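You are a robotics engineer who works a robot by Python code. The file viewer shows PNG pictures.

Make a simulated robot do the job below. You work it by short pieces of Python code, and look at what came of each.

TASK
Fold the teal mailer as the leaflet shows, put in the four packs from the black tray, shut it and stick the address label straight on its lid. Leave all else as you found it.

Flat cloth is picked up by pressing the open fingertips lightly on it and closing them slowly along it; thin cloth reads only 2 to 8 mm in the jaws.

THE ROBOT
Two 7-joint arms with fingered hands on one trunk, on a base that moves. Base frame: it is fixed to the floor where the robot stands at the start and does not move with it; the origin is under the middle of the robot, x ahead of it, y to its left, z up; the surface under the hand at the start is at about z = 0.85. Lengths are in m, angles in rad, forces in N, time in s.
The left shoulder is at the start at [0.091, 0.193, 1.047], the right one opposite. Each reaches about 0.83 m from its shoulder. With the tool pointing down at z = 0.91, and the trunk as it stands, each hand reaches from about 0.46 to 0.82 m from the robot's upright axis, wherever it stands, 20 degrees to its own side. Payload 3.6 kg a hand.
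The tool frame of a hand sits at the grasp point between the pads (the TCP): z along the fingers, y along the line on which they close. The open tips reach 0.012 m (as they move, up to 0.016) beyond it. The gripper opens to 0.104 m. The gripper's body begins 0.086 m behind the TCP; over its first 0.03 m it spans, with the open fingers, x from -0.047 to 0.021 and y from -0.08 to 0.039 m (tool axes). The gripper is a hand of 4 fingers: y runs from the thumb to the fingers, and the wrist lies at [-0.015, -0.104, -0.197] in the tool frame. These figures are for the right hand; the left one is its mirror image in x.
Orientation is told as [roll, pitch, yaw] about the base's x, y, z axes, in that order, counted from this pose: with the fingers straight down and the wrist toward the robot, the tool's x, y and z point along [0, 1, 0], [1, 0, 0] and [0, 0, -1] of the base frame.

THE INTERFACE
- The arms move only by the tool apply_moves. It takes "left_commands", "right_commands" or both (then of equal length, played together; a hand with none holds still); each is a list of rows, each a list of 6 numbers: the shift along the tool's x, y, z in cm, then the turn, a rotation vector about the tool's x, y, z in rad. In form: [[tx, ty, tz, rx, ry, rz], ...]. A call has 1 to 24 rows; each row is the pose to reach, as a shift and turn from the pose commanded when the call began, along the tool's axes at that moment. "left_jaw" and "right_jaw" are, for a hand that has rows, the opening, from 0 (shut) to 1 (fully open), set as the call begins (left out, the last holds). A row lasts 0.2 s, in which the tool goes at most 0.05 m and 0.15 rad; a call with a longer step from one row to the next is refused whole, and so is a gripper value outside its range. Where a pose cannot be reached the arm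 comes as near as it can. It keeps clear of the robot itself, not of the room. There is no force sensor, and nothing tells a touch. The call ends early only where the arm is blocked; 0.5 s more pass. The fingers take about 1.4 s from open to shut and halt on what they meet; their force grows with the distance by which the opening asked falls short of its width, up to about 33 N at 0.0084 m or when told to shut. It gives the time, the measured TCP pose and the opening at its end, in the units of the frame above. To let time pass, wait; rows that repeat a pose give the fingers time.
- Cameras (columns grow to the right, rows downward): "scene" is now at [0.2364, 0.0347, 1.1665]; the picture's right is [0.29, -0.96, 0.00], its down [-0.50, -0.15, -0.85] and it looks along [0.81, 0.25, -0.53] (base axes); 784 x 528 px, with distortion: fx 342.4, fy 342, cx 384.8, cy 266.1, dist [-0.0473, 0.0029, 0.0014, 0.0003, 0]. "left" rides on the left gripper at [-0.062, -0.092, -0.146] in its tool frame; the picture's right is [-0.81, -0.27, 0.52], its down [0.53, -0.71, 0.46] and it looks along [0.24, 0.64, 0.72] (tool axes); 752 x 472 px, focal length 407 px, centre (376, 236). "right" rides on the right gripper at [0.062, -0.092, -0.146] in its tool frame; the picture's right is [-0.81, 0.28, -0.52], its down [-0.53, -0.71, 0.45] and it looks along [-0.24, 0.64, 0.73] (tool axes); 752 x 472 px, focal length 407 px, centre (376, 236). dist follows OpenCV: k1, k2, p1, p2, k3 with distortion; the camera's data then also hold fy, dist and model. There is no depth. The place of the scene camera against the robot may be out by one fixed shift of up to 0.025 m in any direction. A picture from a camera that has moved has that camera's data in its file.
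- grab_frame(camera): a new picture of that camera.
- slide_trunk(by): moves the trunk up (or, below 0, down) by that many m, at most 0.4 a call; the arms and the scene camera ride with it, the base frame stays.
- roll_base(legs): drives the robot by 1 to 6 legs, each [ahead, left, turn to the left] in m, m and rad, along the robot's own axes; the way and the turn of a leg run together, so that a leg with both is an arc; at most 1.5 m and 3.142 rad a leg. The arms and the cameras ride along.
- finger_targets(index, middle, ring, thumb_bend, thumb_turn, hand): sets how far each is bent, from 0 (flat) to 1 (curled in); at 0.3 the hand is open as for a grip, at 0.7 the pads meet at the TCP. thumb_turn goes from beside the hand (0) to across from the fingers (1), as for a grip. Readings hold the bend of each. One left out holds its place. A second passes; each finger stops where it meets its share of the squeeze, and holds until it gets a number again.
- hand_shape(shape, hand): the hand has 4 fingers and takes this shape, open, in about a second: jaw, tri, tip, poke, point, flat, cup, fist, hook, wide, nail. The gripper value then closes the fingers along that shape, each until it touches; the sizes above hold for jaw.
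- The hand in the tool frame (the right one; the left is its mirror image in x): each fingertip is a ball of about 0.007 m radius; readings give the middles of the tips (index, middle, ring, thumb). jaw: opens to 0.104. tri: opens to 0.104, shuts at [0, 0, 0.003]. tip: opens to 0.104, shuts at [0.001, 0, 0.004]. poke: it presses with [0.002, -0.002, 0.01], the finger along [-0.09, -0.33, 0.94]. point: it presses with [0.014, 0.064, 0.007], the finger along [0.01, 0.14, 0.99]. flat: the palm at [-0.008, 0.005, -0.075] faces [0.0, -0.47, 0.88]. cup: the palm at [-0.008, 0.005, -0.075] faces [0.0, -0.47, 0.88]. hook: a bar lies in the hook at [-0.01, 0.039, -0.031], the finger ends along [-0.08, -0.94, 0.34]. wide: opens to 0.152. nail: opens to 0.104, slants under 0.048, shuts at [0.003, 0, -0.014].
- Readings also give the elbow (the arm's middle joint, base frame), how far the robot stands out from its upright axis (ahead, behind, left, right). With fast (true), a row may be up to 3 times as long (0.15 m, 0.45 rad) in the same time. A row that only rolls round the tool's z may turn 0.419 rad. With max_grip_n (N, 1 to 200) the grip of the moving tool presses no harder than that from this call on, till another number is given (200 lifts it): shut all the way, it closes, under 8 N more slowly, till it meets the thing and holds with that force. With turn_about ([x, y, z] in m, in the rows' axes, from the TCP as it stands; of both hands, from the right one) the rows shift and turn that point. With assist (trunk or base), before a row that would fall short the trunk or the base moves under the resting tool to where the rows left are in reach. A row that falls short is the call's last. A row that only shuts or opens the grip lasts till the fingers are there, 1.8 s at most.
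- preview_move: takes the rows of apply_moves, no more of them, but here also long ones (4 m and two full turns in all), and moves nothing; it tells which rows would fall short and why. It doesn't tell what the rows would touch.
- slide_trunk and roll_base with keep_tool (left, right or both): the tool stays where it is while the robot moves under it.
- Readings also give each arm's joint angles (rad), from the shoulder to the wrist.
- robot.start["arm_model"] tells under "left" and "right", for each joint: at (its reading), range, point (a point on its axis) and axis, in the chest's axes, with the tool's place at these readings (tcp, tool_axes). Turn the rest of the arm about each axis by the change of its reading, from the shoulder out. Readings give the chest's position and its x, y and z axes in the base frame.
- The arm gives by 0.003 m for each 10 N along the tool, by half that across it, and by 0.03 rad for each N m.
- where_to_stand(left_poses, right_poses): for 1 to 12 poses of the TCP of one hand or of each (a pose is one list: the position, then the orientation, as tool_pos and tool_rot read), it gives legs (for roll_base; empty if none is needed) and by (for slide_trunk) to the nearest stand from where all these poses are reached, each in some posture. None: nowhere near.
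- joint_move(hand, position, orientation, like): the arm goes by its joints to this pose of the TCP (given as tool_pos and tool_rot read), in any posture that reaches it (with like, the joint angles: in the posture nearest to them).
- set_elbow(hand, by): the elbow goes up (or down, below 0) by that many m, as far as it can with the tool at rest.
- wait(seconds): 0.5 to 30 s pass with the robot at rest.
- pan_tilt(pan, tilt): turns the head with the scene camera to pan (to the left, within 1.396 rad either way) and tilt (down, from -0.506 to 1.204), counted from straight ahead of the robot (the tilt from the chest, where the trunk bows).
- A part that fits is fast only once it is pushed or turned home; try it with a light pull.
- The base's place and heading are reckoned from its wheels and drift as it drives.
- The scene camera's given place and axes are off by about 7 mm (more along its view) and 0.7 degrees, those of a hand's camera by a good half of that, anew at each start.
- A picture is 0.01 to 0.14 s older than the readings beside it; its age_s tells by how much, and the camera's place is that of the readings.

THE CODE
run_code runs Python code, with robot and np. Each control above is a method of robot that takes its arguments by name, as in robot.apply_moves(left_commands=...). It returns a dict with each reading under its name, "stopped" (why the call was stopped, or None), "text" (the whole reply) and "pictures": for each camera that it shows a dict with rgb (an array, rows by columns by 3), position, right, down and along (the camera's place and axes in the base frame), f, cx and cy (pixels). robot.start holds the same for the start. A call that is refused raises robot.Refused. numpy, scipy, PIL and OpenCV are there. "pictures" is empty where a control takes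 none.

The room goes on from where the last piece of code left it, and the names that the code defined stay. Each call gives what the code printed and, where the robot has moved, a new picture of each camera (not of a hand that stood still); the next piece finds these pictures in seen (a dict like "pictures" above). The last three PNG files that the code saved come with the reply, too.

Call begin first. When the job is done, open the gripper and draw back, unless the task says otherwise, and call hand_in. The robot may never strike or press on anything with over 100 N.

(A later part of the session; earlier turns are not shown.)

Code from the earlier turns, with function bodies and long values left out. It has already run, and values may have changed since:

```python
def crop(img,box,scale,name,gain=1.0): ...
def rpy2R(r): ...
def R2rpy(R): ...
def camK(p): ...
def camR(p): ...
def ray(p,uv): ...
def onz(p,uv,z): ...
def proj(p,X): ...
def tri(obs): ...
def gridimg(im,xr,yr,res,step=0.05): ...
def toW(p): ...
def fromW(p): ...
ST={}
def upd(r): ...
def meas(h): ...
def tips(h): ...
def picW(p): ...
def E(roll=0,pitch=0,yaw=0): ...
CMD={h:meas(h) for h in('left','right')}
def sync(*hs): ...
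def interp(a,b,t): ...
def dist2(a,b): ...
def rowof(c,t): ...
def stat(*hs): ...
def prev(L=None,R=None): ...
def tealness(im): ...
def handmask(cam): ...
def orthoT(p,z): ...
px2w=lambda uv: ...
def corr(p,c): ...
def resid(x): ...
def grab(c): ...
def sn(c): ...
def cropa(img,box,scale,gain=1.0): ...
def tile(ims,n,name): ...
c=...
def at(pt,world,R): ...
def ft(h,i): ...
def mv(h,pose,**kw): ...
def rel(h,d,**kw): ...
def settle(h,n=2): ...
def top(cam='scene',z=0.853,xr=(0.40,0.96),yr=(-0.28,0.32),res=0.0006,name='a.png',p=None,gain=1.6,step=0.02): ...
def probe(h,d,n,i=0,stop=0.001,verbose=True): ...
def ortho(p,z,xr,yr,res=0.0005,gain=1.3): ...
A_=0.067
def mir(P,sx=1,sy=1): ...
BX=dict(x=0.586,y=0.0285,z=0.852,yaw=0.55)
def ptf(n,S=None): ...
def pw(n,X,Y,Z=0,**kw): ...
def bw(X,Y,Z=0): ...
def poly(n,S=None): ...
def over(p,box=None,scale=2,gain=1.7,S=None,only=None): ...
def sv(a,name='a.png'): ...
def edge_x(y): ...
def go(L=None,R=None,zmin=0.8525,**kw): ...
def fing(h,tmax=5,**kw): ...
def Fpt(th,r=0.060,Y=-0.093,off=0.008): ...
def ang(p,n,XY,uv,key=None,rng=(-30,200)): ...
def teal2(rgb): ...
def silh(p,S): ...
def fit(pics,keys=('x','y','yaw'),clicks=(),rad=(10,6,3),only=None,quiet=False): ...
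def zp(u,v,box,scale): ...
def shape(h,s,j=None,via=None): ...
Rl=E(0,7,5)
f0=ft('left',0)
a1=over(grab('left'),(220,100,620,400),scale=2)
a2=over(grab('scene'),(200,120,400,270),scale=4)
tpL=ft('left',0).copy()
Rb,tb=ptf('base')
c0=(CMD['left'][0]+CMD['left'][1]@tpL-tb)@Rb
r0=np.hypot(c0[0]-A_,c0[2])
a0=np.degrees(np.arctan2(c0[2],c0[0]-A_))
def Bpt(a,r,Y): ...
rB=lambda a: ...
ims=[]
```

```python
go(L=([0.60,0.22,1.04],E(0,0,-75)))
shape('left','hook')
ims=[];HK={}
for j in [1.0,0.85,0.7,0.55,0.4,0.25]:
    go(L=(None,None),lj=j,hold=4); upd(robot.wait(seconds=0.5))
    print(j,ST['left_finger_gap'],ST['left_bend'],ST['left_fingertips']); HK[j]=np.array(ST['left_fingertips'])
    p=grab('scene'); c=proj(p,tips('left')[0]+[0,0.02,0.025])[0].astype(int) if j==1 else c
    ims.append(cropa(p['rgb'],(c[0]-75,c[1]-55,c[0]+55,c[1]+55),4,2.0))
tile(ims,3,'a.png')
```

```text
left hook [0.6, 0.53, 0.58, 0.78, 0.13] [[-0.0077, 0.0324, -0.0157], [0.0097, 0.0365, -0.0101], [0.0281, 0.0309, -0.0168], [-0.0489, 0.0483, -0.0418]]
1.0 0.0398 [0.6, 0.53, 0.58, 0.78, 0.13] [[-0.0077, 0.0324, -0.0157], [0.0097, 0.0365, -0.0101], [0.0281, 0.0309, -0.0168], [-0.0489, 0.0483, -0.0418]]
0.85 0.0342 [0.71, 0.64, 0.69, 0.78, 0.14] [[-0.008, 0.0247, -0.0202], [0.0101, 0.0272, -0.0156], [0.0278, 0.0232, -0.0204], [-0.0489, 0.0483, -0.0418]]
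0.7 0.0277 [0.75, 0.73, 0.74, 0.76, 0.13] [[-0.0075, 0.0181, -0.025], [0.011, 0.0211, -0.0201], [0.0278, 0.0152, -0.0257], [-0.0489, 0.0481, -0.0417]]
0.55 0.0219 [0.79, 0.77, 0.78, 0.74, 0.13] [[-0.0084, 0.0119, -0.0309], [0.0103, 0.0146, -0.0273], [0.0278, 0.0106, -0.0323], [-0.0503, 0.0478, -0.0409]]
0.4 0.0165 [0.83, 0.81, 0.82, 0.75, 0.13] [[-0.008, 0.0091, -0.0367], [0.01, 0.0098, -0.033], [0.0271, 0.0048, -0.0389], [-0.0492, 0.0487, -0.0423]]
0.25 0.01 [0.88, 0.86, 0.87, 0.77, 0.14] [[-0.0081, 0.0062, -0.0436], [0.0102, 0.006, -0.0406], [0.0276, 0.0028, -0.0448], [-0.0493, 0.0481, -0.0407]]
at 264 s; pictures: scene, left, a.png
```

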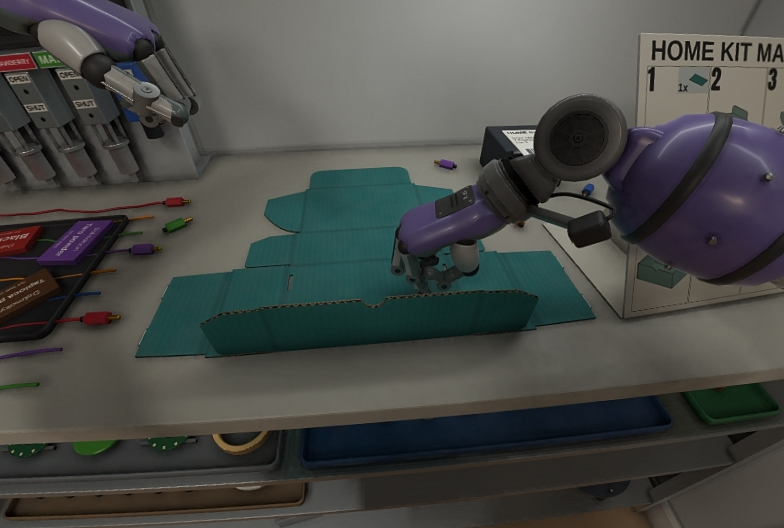

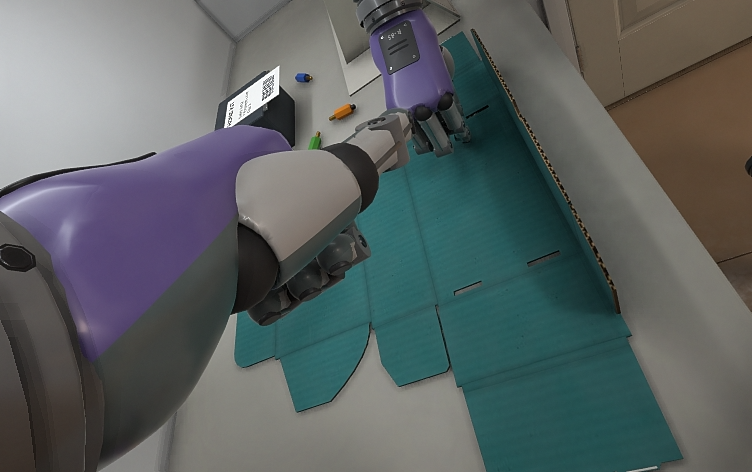

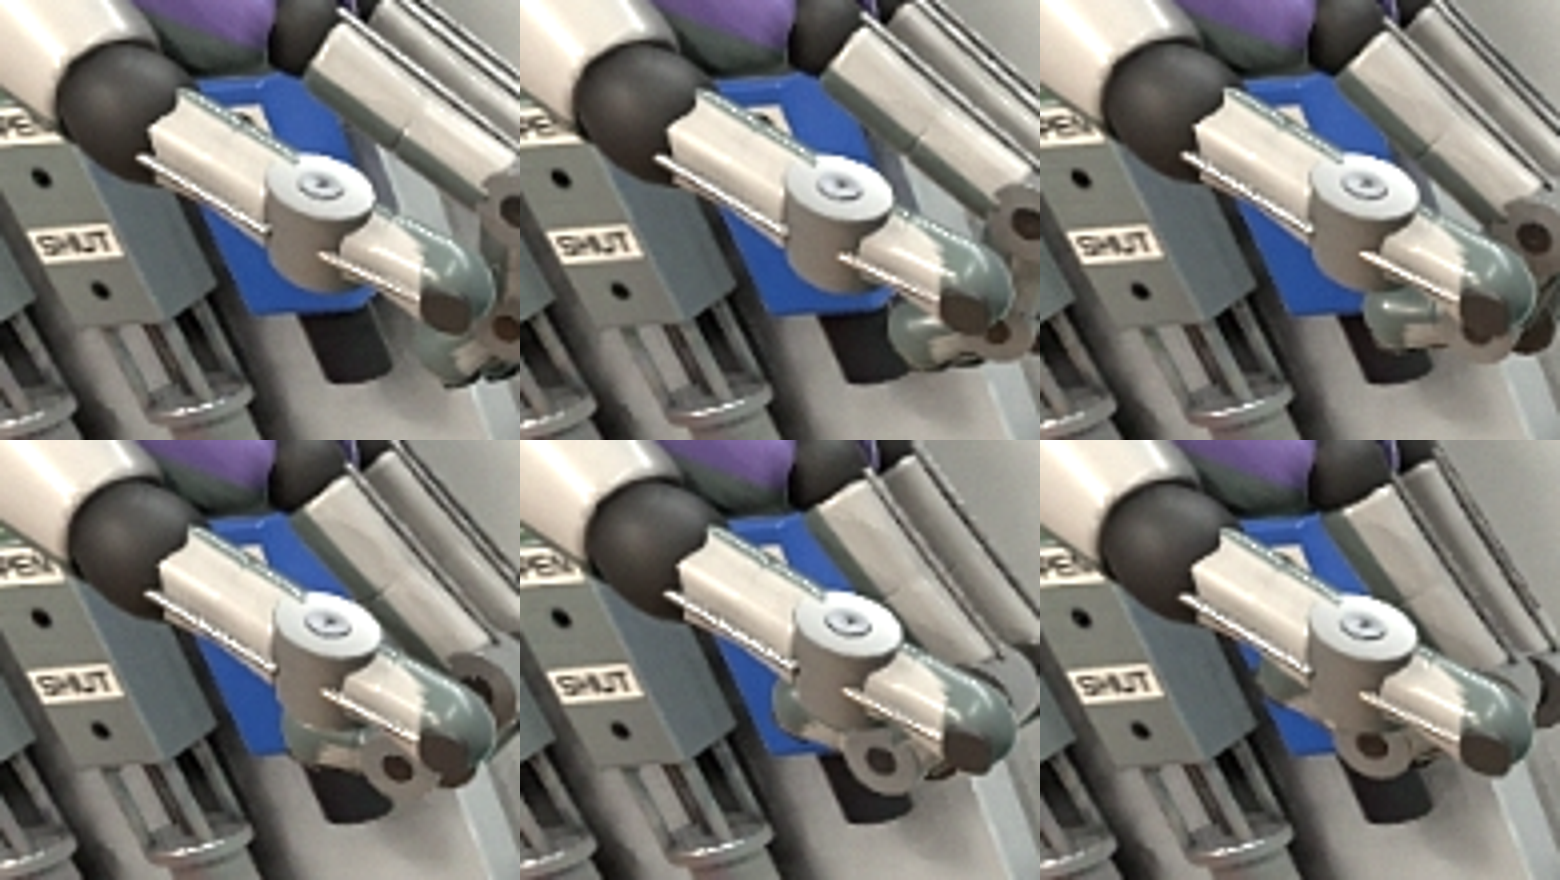

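```python
rel('right',[0,0,0.10]); sync()
go(R=([0.53,-0.10,1.0],E(0,10,15)))
shape('right','tri',0.4,via='point')
shape('left','nail',0.45,via='jaw'); fing('left',thumb_turn=0.38)
sync(); go(L=([0.68,0.22,1.0],E(0,0,-20)))
ps=[grab(c) for c in('scene','left','right')]
fit(ps,('x','y','yaw'))
sv(over(ps[0],(120,130,660,400),scale=2.6))
```

```text
right point [0.29, 1.0, 1.0, 0.99, 0.87] [[0.0142, 0.0628, 0.0002], [-0.0107, -0.0067, -0.0567], [-0.0247, -0.0103, -0.0623], [0.0175, 0.0313, -0.0265]]
right tri [0.54, 0.54, 0.95, 0.54, 1.0] [[0.0096, 0.0278, 0.0038], [-0.0087, 0.0283, 0.0034], [-0.0253, -0.0065, -0.0544], [-0.0004, -0.0283, 0.0028]]
left jaw [0.31, 0.3, 0.3, 0.33, 0.97] [[-0.0058, 0.0581, 0.0032], [0.0117, 0.0589, 0.0045], [0.0271, 0.0591, -0.0005], [-0.0002, -0.0593, 0.0016]]
left nail [0.6, 0.93, 0.95, 0.39, 1.0] [[-0.0008, 0.032, -0.0144], [0.0092, -0.0036, -0.0474], [0.0254, -0.0072, -0.0556], [-0.0007, -0.0307, -0.015]]
left [0.6, 0.93, 0.95, 0.39, 0.38] [[-0.0008, 0.032, -0.0144], [0.0092, -0.0036, -0.0474], [0.0254, -0.0072, -0.0556], [-0.0719, -0.022, -0.0482]]
fit {'x': 0.5878, 'y': 0.0227, 'yaw': 5.1} n 590 med px 0.47
at 285 s; pictures: scene, right, left, a.png
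```

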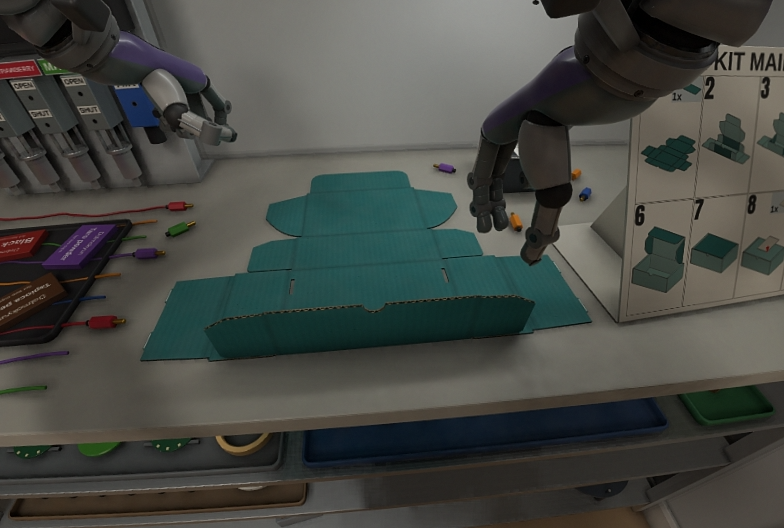

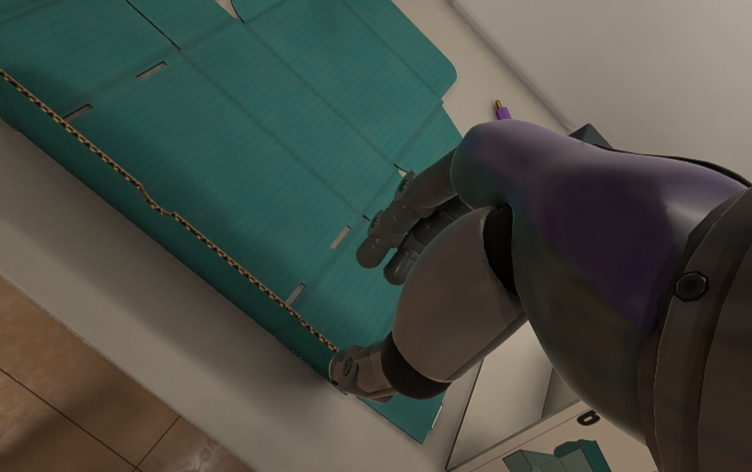

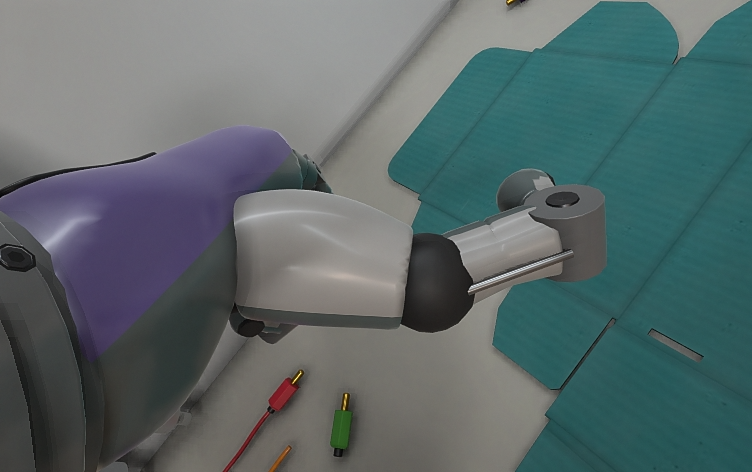

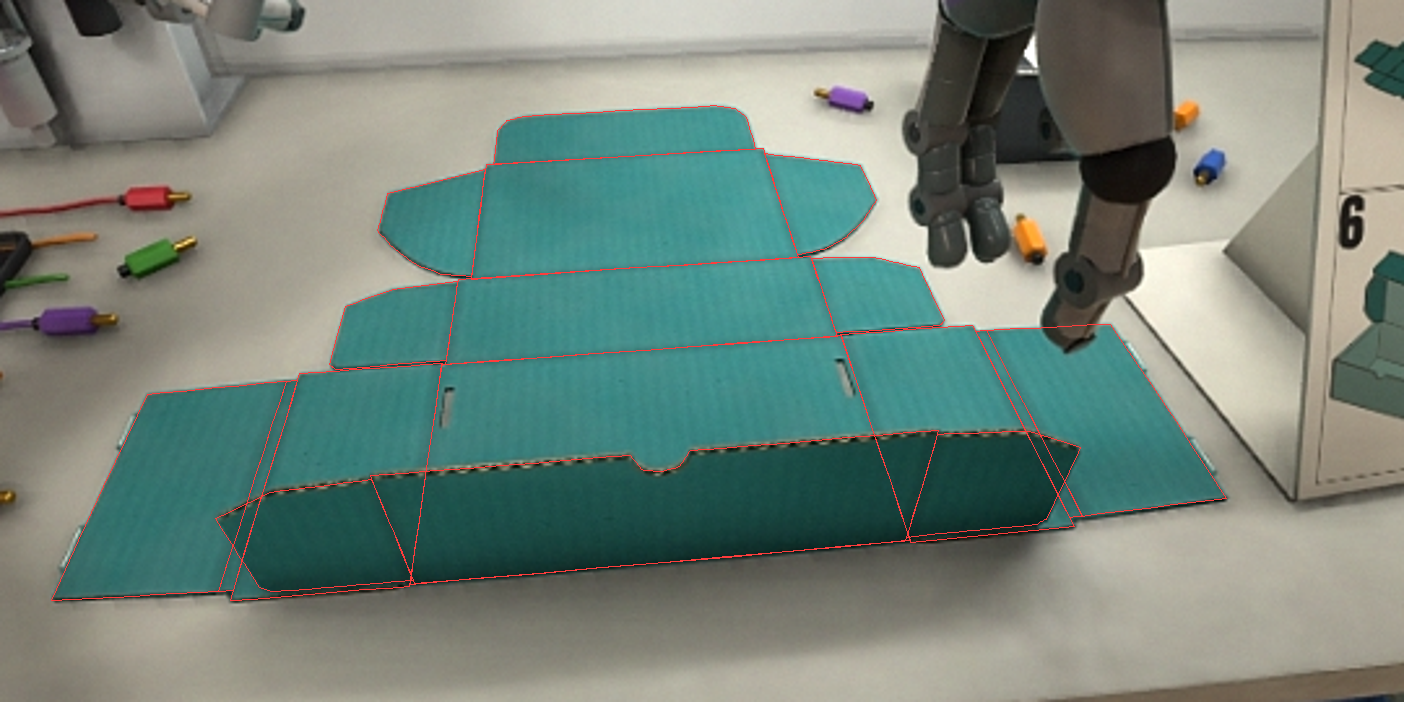

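```python
yw=BX['yaw']
PIN=np.array([0,0,0.003])
def Fpin(th,r=0.055,Y=-0.045): return pw('F',-A_-r,Y,0,F=th)
go(R=[at(PIN,Fpin(88.5)+[0,0,0.05],E(0,10,yw)),at(PIN,Fpin(88.5),E(0,10,yw))]); settle('right')
go(R=(None,None),rj=0.0,hold=6,max_grip_n=12); print(ST['right_finger_gap'],ST['right_fingertips']); stat('right')
ims=[]
for th,pi in((78,6),(66,0),(54,-6)):
    go(R=at(PIN,Fpin(th,0.053),E(0,pi,yw)),v=0.004)
    print(th,((meas('right')[0]-CMD['right'][0])*1000).round(1),ST['right_fingertips'])
    ims.append(over(grab('scene'),(120,100,620,400),scale=1.55))
ims.append(over(grab('left'),(252,0,752,300),scale=1.55))
tile(ims,2,'a.png')
```

```text
0.0 [[0.0094, 0.0038, 0.0045], [-0.01, 0.0043, 0.003], [-0.0256, -0.0063, -0.0643], [0.0, -0.0091, 0.0035]]
right pos [ 0.5251 -0.029   0.9091] rpy [-0.3  9.7  5.4] err mm [ 0.9 -0.8 -0.8] deg 0.6 gap 0.0 bend [0.68, 0.71, 1.0, 0.7, 1.0] q [2.241, 0.578, -1.461, 2.15, 1.225, -1.618, 1.452]
78 [-0.3 -0.9  1.8] [[0.0104, 0.0042, 0.0032], [-0.01, 0.0043, 0.003], [-0.0257, -0.0034, -0.0652], [0.0, -0.0091, 0.0035]]
66 [ 1.9 -1.   2.6] [[0.0099, 0.0035, 0.0042], [-0.0089, 0.0043, 0.0022], [-0.0257, -0.0034, -0.0652], [0.0, -0.0094, 0.002]]
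54 [ 0.7 -0.9  3.3] [[0.0099, 0.0035, 0.0042], [-0.0094, 0.0049, 0.0019], [-0.0257, -0.0034, -0.0652], [0.0, -0.0094, 0.002]]
at 294 s; pictures: scene, right, a.png
```

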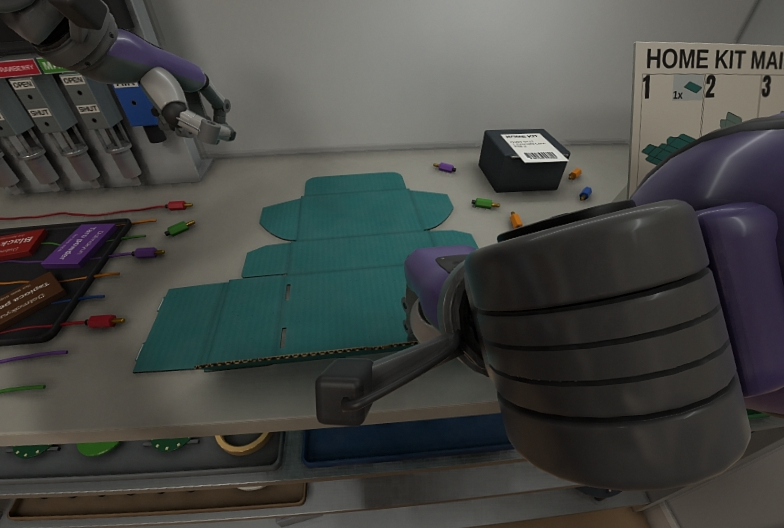

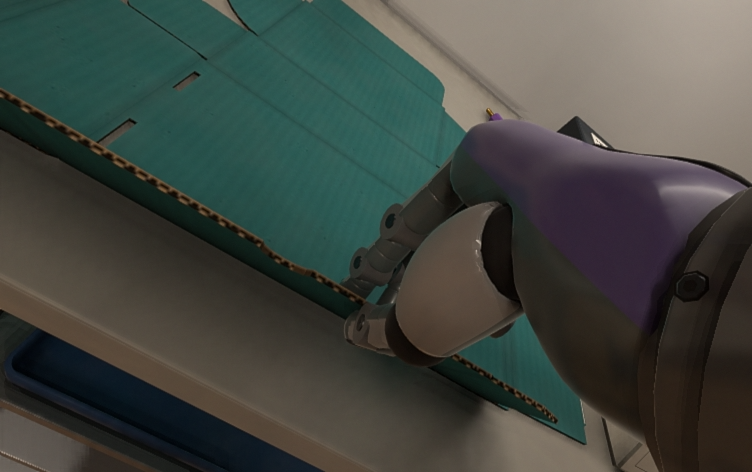

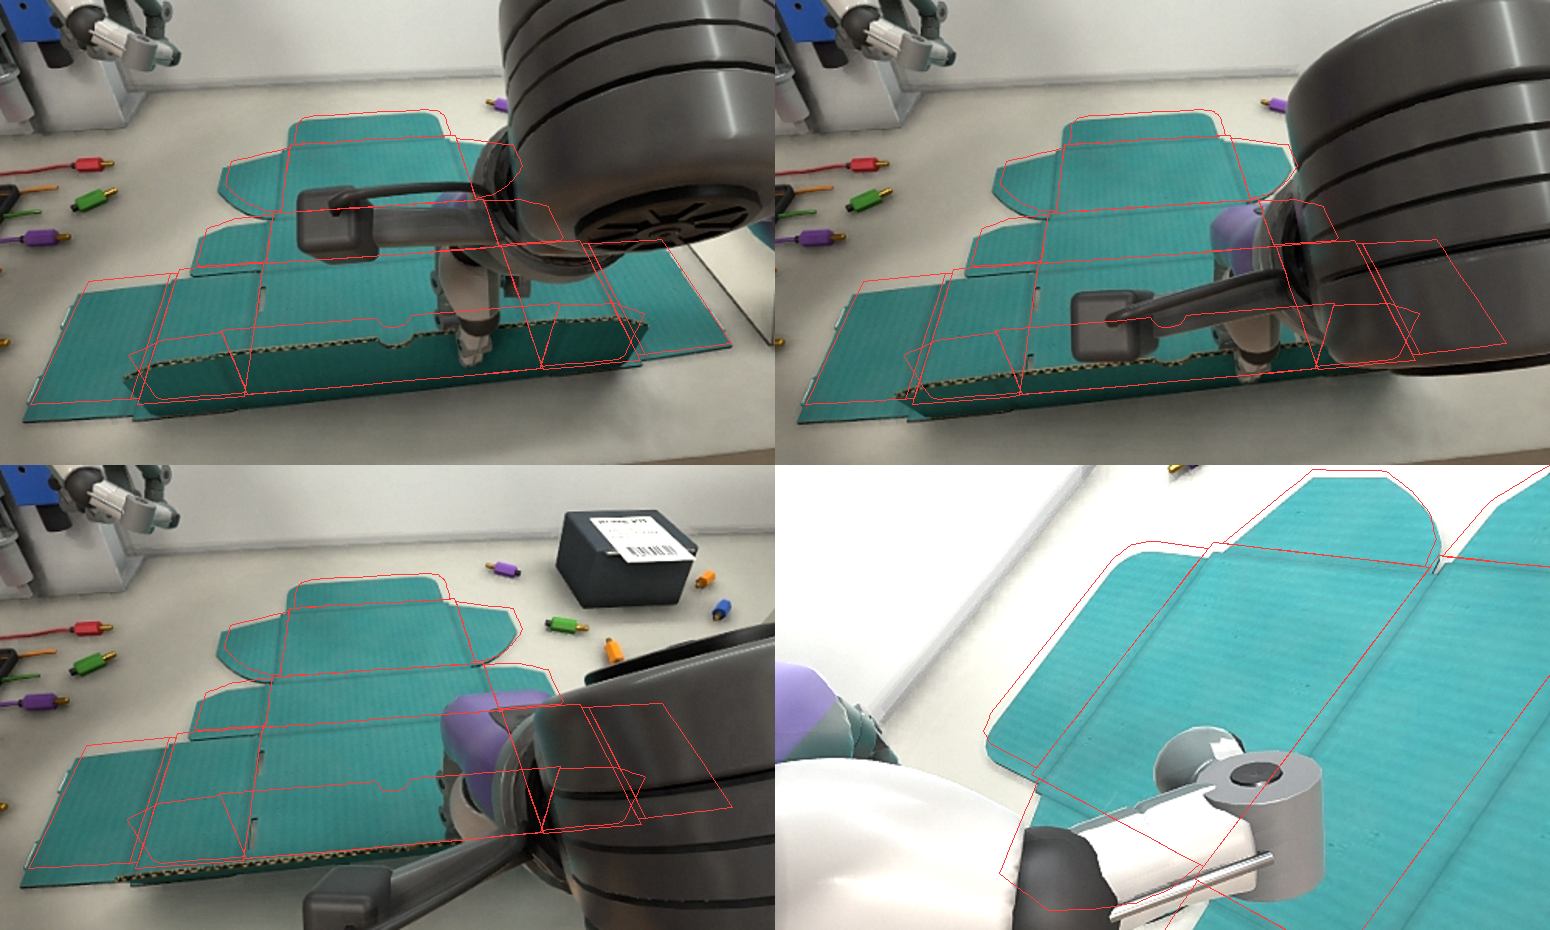

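```python
Rb,tb=ptf('base'); BX['x']-=0.0095; BX['y']-=0.000; BX['yaw']=5.9
ps=[grab(c) for c in('scene','left')]
fit(ps,('x','y','yaw'),only=['SL','IL','base'])
Rb,tb=ptf('base')
c=(CMD['right'][0]+CMD['right'][1]@PIN-tb)@Rb; rr=np.hypot(c[0]+A_,c[2]); th0=np.degrees(np.arctan2(c[2],-(c[0]+A_))); print(c,rr,th0)
ims=[]
for th,pi in((th0-8,-10),(th0-16,-14)):
    go(R=at(PIN,Fpin(th,rr,c[1]),E(0,pi,yw)),v=0.004)
    print(th,((meas('right')[0]-CMD['right'][0])*1000).round(1),ST['right_joint angles'])
    ims.append(over(grab('scene'),(120,100,620,400),scale=1.55))
tile(ims,2,'a.png')
```

```text
fit {'x': 0.5881, 'y': 0.0256, 'yaw': 8.8} n 75 med px 0.96
[-0.1016 -0.0415  0.0429] 0.05510400613509864 51.089380103902805
43.089380103902805 [2.2 1.1 6. ] [2.241, 0.585, -1.595, 2.517, 0.817, -1.735, 1.78]
35.089380103902805 [ 7.1  1.9 12. ] [2.241, 0.586, -1.595, 2.519, 0.815, -1.735, 1.778]
at 295 s; pictures: scene, right, a.png
```

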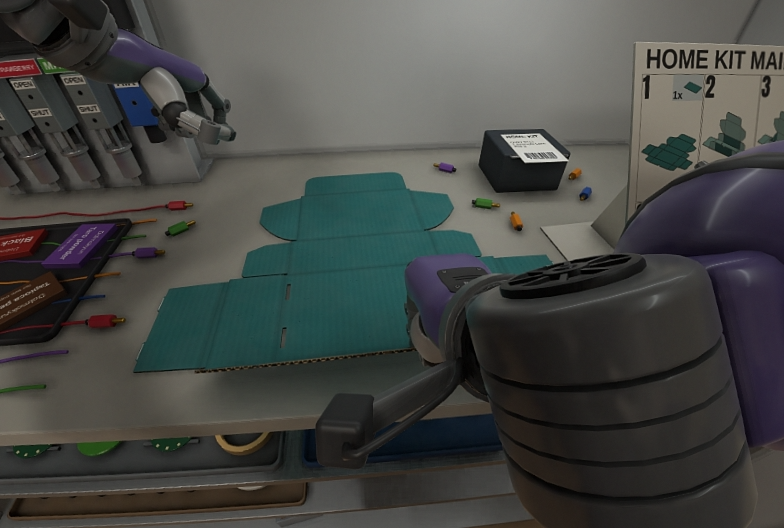

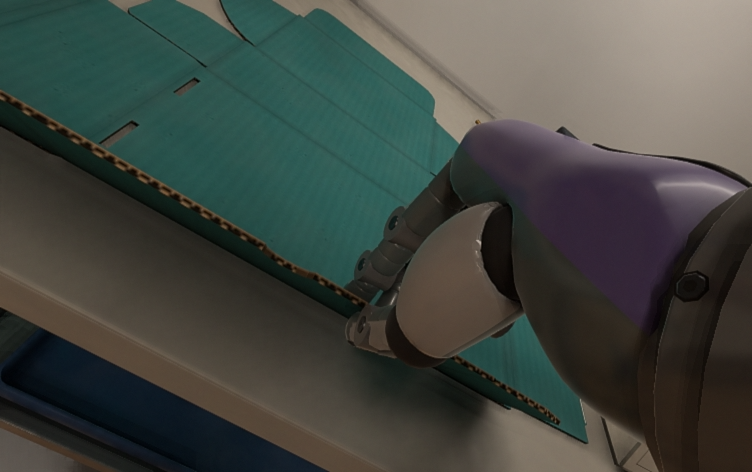

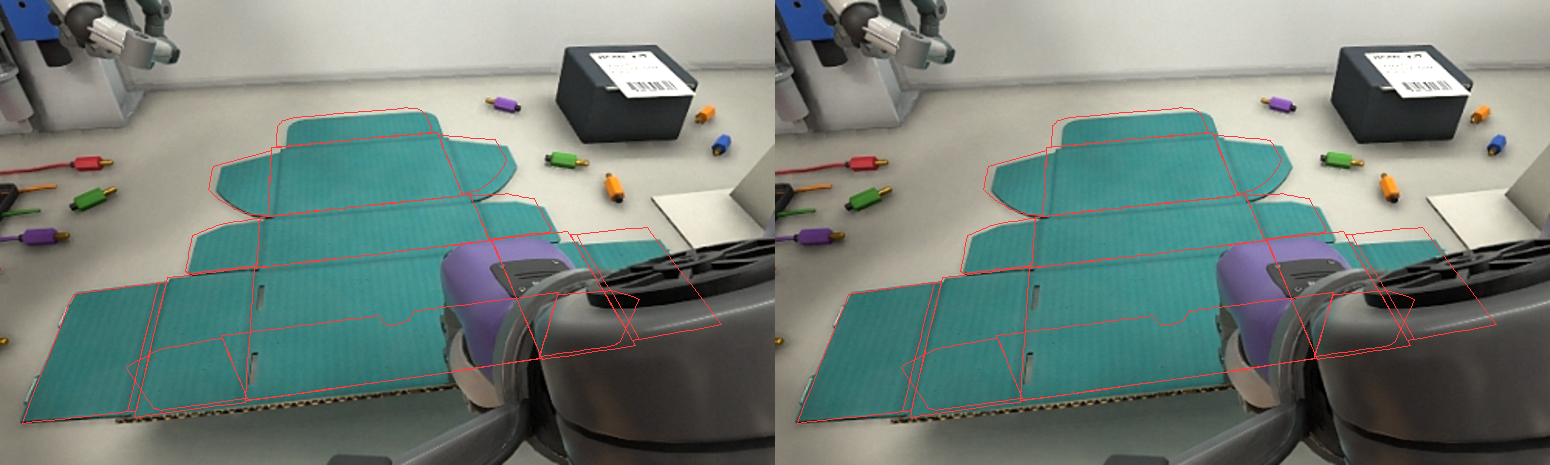

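```python
LAST={}
def upd(r):
    for k,v in r.items():
        if k not in('pictures','text'): ST[k]=v
    LAST['r']=r; t=r.get('text','')
    first=t.split('time_s')[0].strip()
    if first: print('NOTE:',first[:400])
    return r
sync('right')
r=upd(robot.roll_base(legs=[[-0.03,0,0]],keep_tool='right')); print(r['stopped']); print(r['text'][-700:]); print([k for k in r if k not in robot.start])
stat('right'); sync()
BX.update(x=0.579,y=0.0225,yaw=5.9)
ps=[grab(c) for c in('scene','left','right')]
fit(ps,('x','y','yaw'),only=['SL','IL','IR','SR','lid','dL','dR','T','eBL','eBR'])
sv(over(ps[0],(120,100,620,400),scale=2.6))
```

```text
None
ght_tool_pos: [0.5261, 0.1945, 0.8979]
right_tool_rot: [-0.001, -0.174, -0.176]
right_finger_gap: 0.0007
right_shape: tri
right_bend: [0.7, 0.71, 1.0, 0.68, 1.0]
right_fingertips: [[0.0079, 0.0029, 0.0048], [-0.0082, 0.005, 0.0021], [-0.0257, -0.0034, -0.0652], [-0.0006, -0.0105, 0.0027]]
right_joint angles: [2.248, 0.609, -1.613, 2.419, 0.803, -1.646, 1.702]
right_elbow: [0.3502, -0.0852, 1.0861]
trunk travel left (down, up): [-0.295, 0.241]
robot x, y, heading: [0.0968, 0.3461, -0.266]
stands out: [0.676, 0.286, 0.496, 0.408]
chest position: [0.1642, 0.3289, 1.0775]
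chest axes: [[0.7947, -0.2207, -0.5654], [0.2676, 0.9635, 0.0001], [0.5448, -0.1514, 0.8248]]
head pan, tilt: [-0.002, 0.749]
[]
right pos [ 0.4898 -0.0305  0.8979] rpy [ -0.1 -10.    5.3] err mm [-0.4  0.2 -0.7] deg 0.3 gap 0.0007 bend [0.7, 0.71, 1.0, 0.68, 1.0] q [2.248, 0.609, -1.613, 2.419, 0.803, -1.646, 1.702]
NOTE: taken
NOTE: taken
NOTE: taken
fit {'x': 0.5789, 'y': 0.0247, 'yaw': 6.5} n 383 med px 0.40
at 296 s; pictures: scene, left, a.png
```

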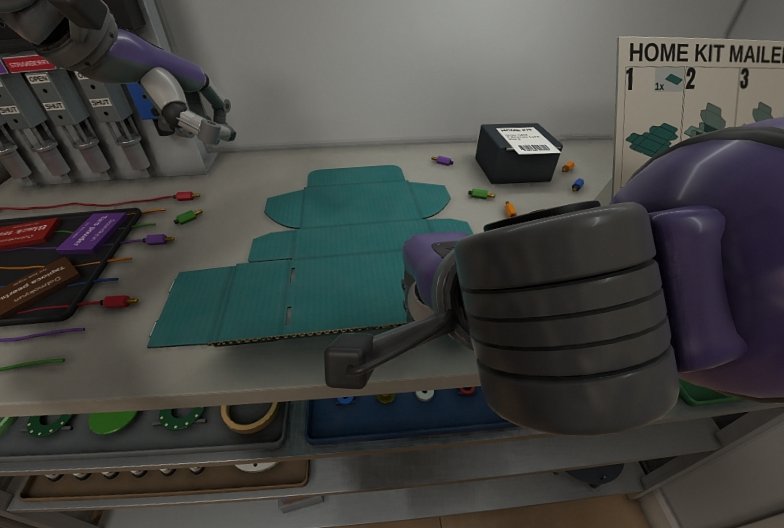

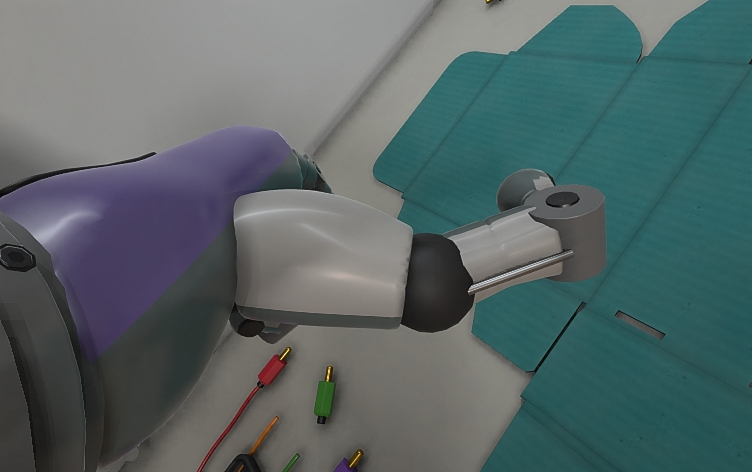

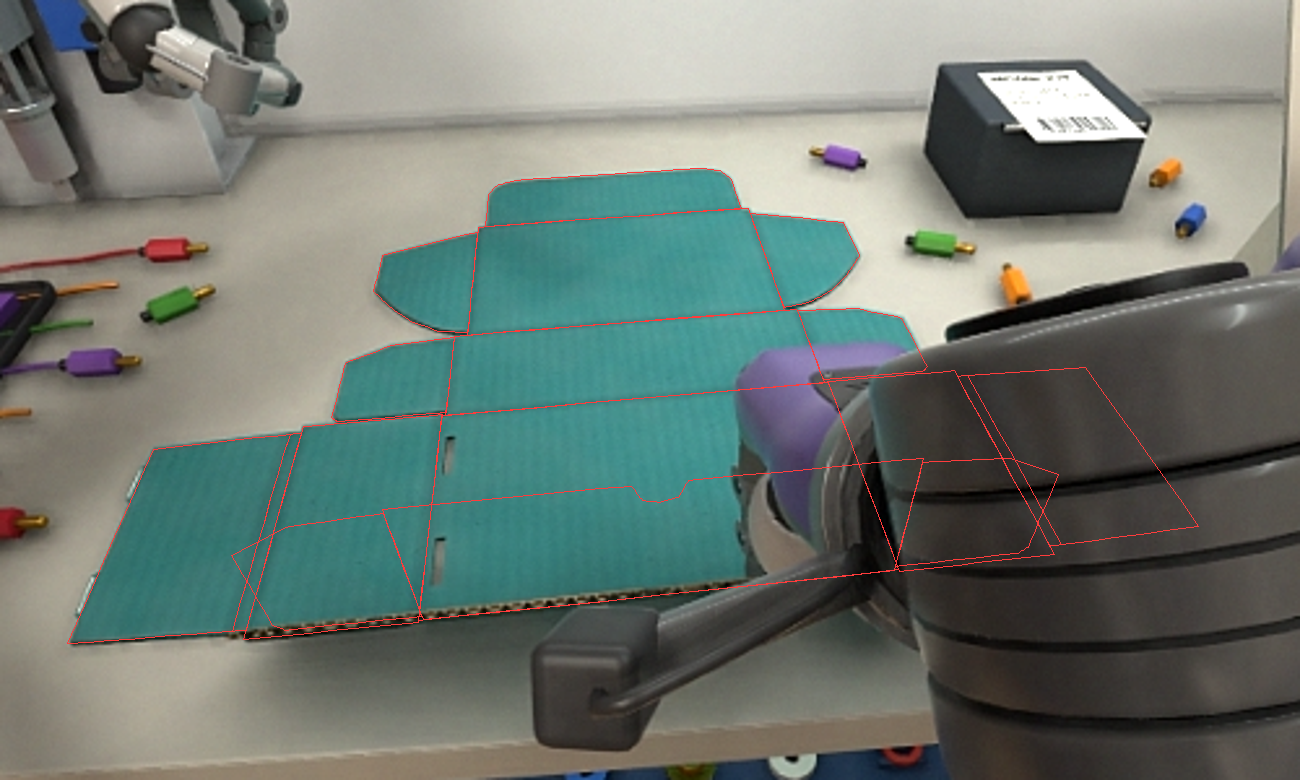

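```python
def upd(r):
    for k,v in r.items():
        if k not in('pictures','text'): ST[k]=v
    LAST['r']=r; t=r.get('text','')
    first=t.split('time_s')[0].strip()
    if first and first!='taken': print('NOTE:',first[:400])
    return r
Rb,tb=ptf('base')
c=(CMD['right'][0]+CMD['right'][1]@PIN-tb)@Rb; rr=np.hypot(c[0]+A_,c[2]); th0=np.degrees(np.arctan2(c[2],-(c[0]+A_))); print(c,rr,th0)
ims=[]
for th,pi in((th0-5,-10),(th0-10,-10)):
    go(R=at(PIN,Fpin(th,rr-0.002,c[1]),E(0,pi,yw)),v=0.003)
    print(th,((meas('right')[0]-CMD['right'][0])*1000).round(1),ST['right_joint angles'])
    ims.append(over(grab('scene'),(120,130,500,380),scale=2))
tile(ims,2,'a.png')
```

```text
[-0.0943 -0.0447  0.0429] 0.050913777431798625 57.510592464006756
52.510592464006756 [2.5 0.2 4.3] [2.243, 0.611, -1.613, 2.431, 0.784, -1.653, 1.712]
47.510592464006756 [ 3.6 -0.5  5.3] [2.238, 0.609, -1.618, 2.445, 0.77, -1.665, 1.724]
at 297 s; pictures: scene, right, a.png
```

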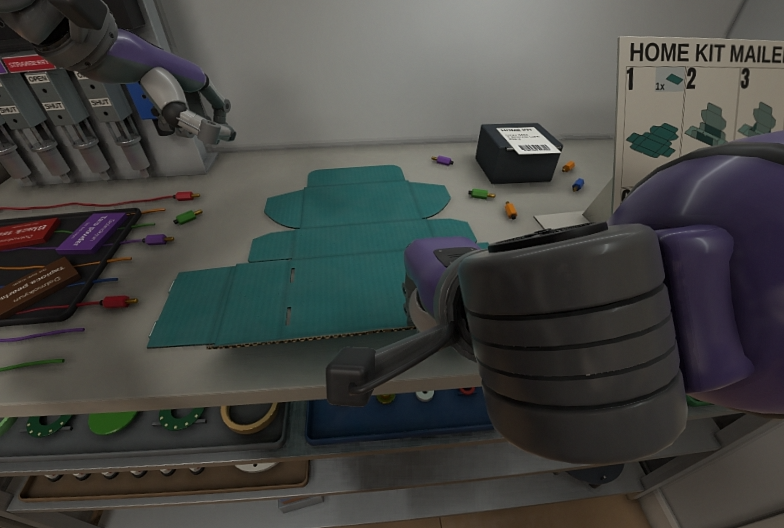

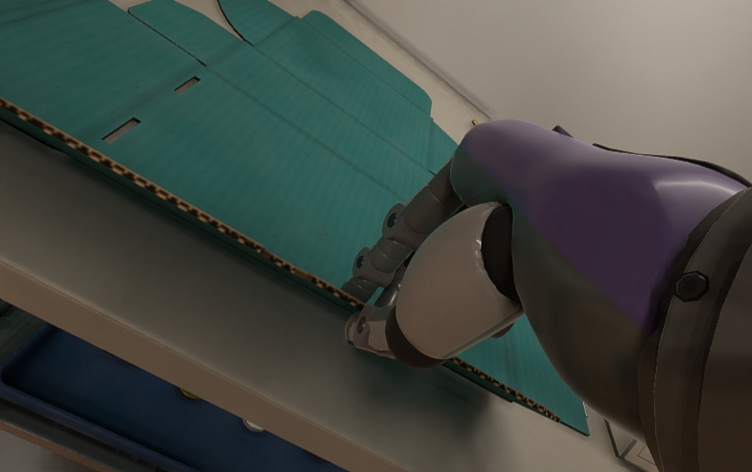

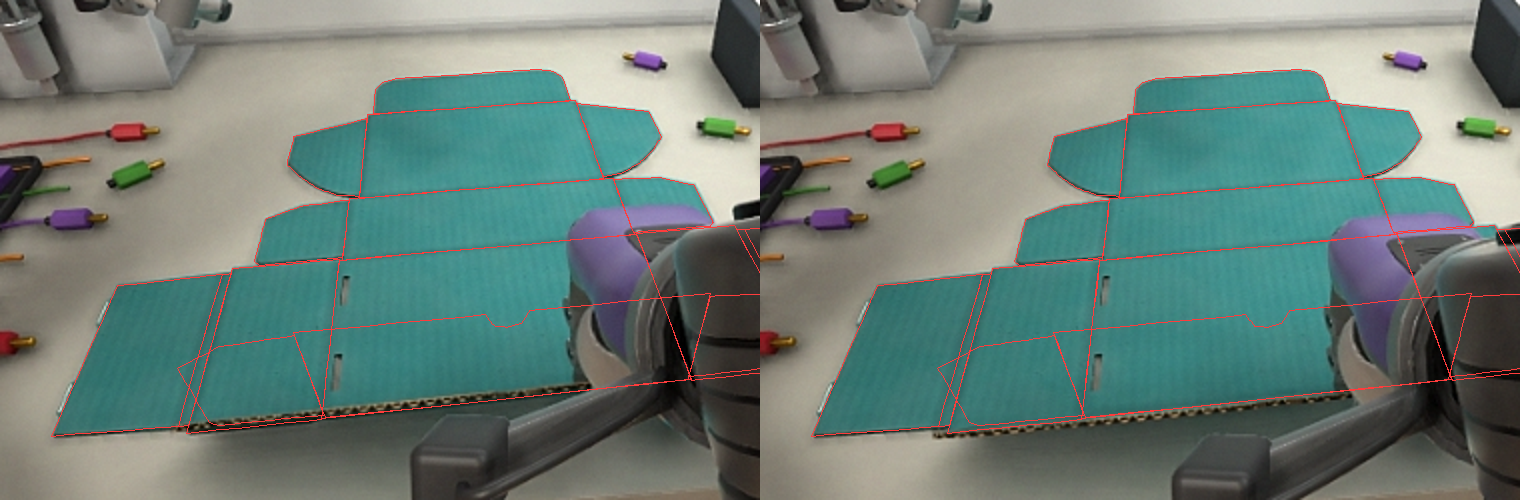

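```python
go(R=[at(PIN,Fpin(th,0.050,c[1]),E(0,pi,yw)) for th,pi in((58,-8),(70,-5),(84,-2))],v=0.005); stat('right')
shape('left','point',via='jaw'); sync('left')
Rl=E(0,8,-90)
tg=at(ft('left',0),bw(0.100,0.06,0.02),Rl)
prev(L=tg)
go(L=[at(ft('left',0),bw(0.10,0.10,0.13),Rl),tg]); settle('left')
go(L=at(ft('left',0),bw(0.100,0.06,0.002),Rl),v=0.004); stat('left'); print(tips('left')[0],ft('left',0))
```

```text
right pos [ 0.5128 -0.029   0.9068] rpy [ 0.1 -1.8  4.9] err mm [ 0.6 -1.   2.1] deg 0.3 gap 0.0001 bend [0.7, 0.71, 1.0, 0.69, 1.0] q [2.26, 0.6, -1.536, 2.243, 1.0, -1.578, 1.546]
left jaw [0.31, 0.3, 0.3, 0.34, 0.97] [[-0.0061, 0.0574, 0.0028], [0.0103, 0.0588, 0.0041], [0.0264, 0.0603, 0.0002], [-0.0003, -0.0599, 0.0007]]
left point [0.29, 1.0, 1.0, 0.98, 0.88] [[-0.014, 0.0627, -0.0011], [0.0101, -0.0073, -0.0586], [0.024, -0.01, -0.063], [-0.0169, 0.0306, -0.0271]]
every row is in reach
left fingertips at the last pose, as now bent (base frame): [[0.734, 0.268, 0.871], [0.773, 0.321, 0.938], [0.789, 0.319, 0.944], [0.739, 0.296, 0.902]]
left pos [0.6839 0.1578 0.8667] rpy [ -0.2   7.3 -90.3] err mm [-1.5 -0.1  5.1] deg 0.7 gap 0.0961 bend [0.29, 1.0, 1.0, 0.98, 0.88] q [2.04, 0.422, -1.164, 0.785, 1.724, -1.56, -1.225]
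[0.6696 0.0956 0.8598] [-0.014   0.0627 -0.0011]
at 310 s; pictures: scene, right, left
```

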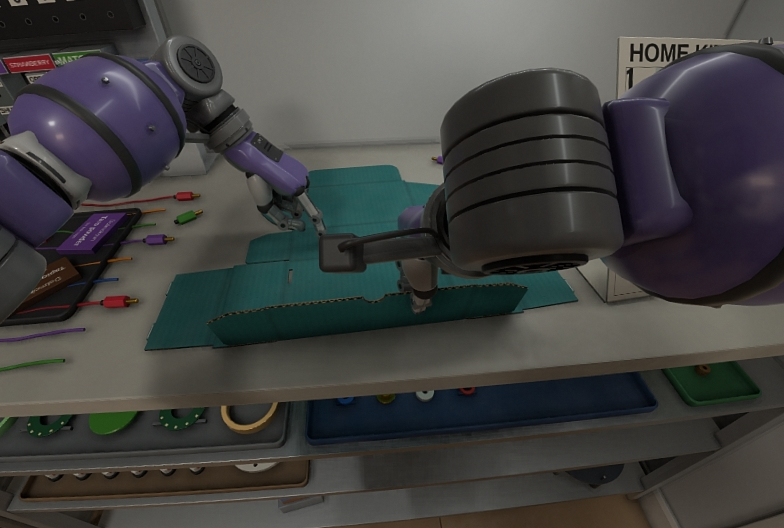

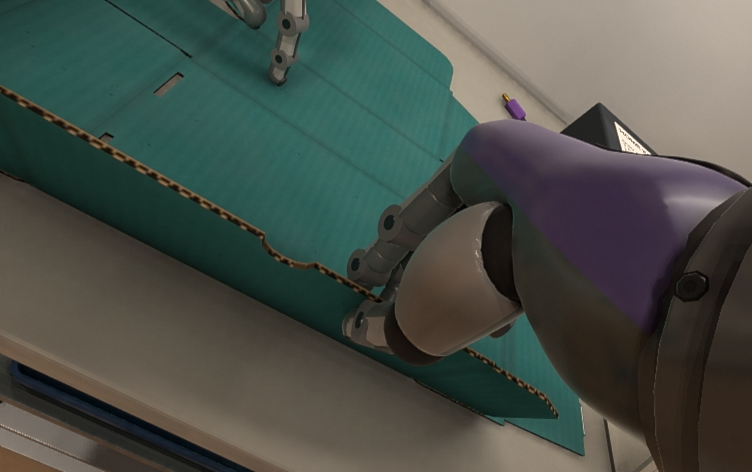

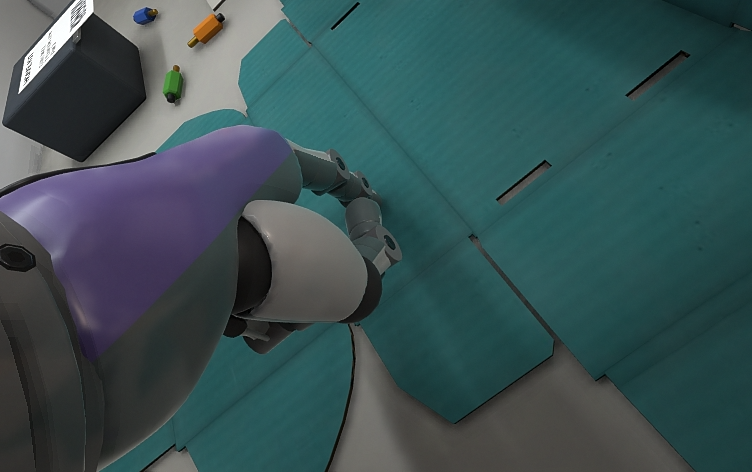

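```python
ps=[grab(c) for c in('scene','left','right')]
BX['F']=84
fit(ps,('x','y','yaw'),only=['SL','IL','IR','SR','lid','dL','dR','T','eBL','eBR'])
Rb,tb=ptf('base')
c=(meas('right')[0]+meas('right')[1]@PIN-tb)@Rb; rr=np.hypot(c[0]+A_,c[2]); F0=np.degrees(np.arctan2(c[2],-(c[0]+A_))); print(c,rr,F0)
def swing(th):
    F=min(F0,135-th); t=np.radians(th); u=np.radians(th+F)
    P=bw(A_-2*A_*np.cos(t)-rr*np.cos(u),c[1],2*A_*np.sin(t)+rr*np.sin(u))
    return at(PIN,P,E(0,float(np.clip(-2+th*0.42,-2,22)),yw))
prev(R=[swing(t) for t in(20,45,60,70,78)])
ims=[]
for t0_,t1_ in((0,20),(20,45)):
    go(R=[swing(t) for t in np.linspace(t0_,t1_,6)[1:]],v=0.008)
    print(t1_,((meas('right')[0]-CMD['right'][0])*1000).round(1),((meas('left')[0]-CMD['left'][0])*1000).round(1),ft('left',0))
    ims.append(cropa(grab('scene')['rgb'],(100,60,620,380),1.5,1.7))
tile(ims,2,'a.png')
```

```text
fit {'x': 0.5787, 'y': 0.0281, 'yaw': 7.1} n 311 med px 0.58
[-0.0727 -0.0481  0.0513] 0.05161757006895673 83.65751225664019
every row is in reach
right fingertips at the last pose, as now bent (base frame): [[0.7, 0.179, 1.017], [0.699, 0.158, 1.018], [0.714, 0.139, 1.085], [0.689, 0.17, 1.023]]
20 [0.7 0.1 1.5] [-1.5 -0.3  5.4] [-0.0141  0.0619 -0.0001]
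45 [ 0.4 -0.8  1. ] [-1.6 -0.5  5.4] [-0.0134  0.0614  0.0005]
at 315 s; pictures: scene, right, left, a.png
```

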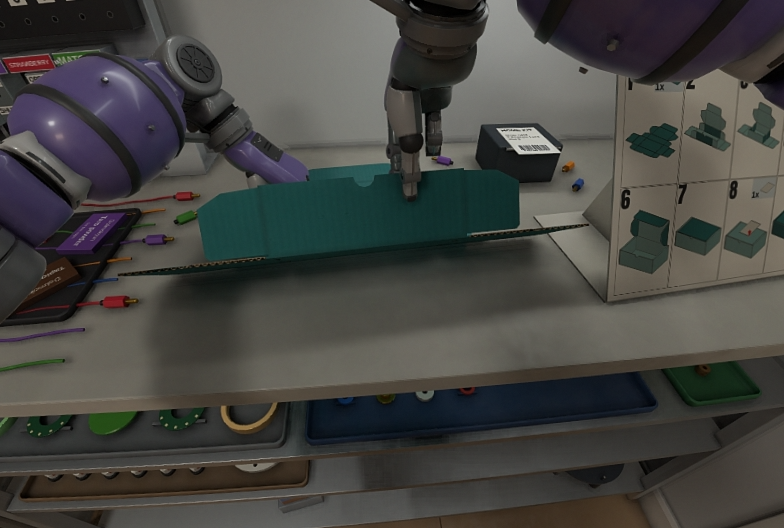

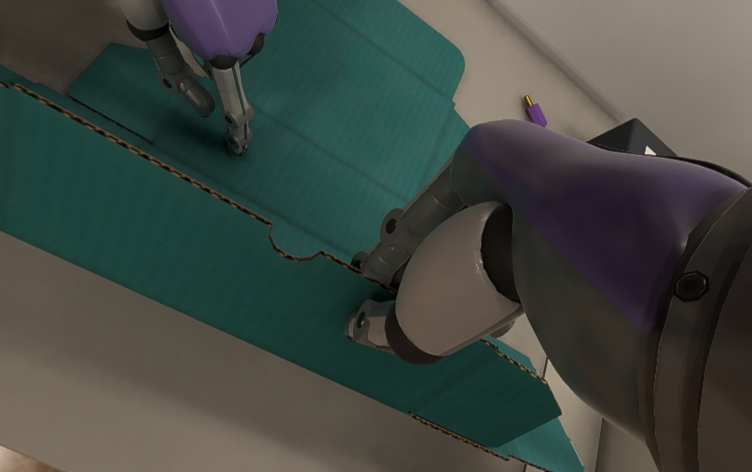

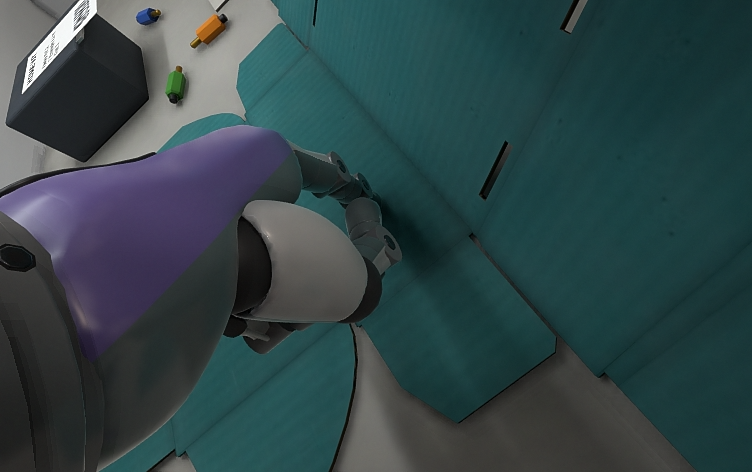

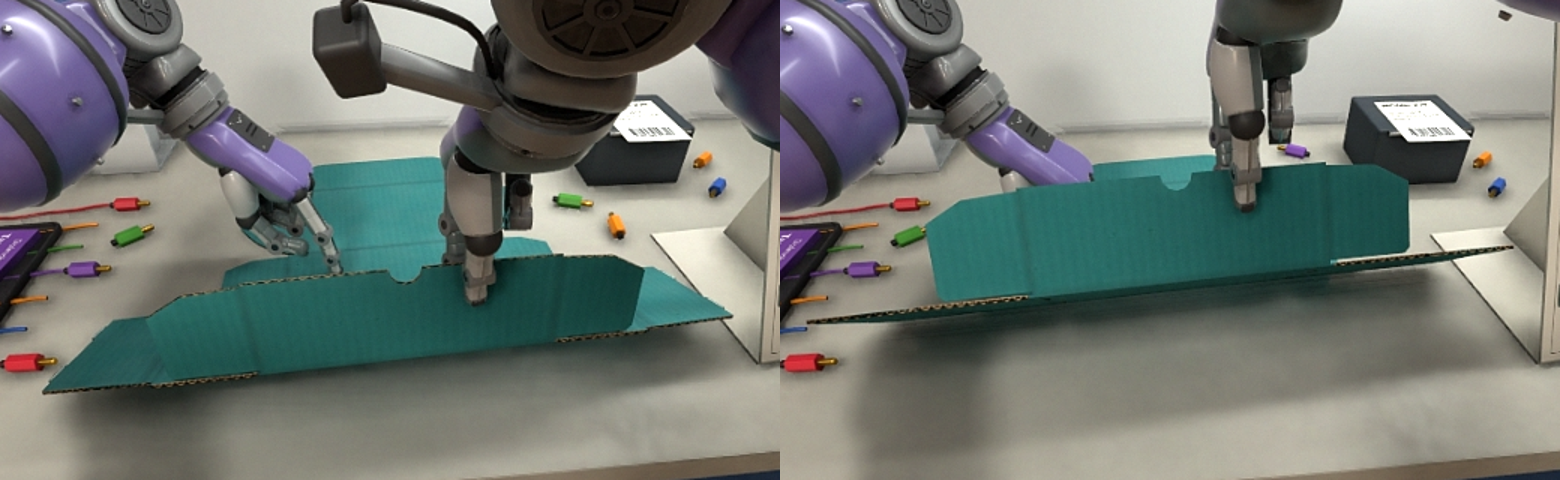

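```python
ims=[]
for t0_,t1_ in((45,63),(63,78)):
    go(R=[swing(t) for t in np.linspace(t0_,t1_,5)[1:]],v=0.008)
    print(t1_,((meas('right')[0]-CMD['right'][0])*1000).round(1),((meas('left')[0]-CMD['left'][0])*1000).round(1),ft('left',0),ST['right_joint angles'])
    ims.append(cropa(grab('scene')['rgb'],(100,20,620,340),1.5,1.7))
tile(ims,2,'a.png')
```

```text
63 [ 2.  -0.4  1.1] [-0.5 -2.4  4.5] [-0.0148  0.0633 -0.001 ] [2.398, 0.237, -1.377, 1.141, 1.477, -1.71, 0.805]
78 [ 1.5 -1.8  0.3] [-0.4 -2.7  4.7] [-0.014   0.0621 -0.0001] [2.447, 0.112, -1.431, 0.846, 1.506, -1.674, 0.641]
at 319 s; pictures: scene, right, left, a.png
```

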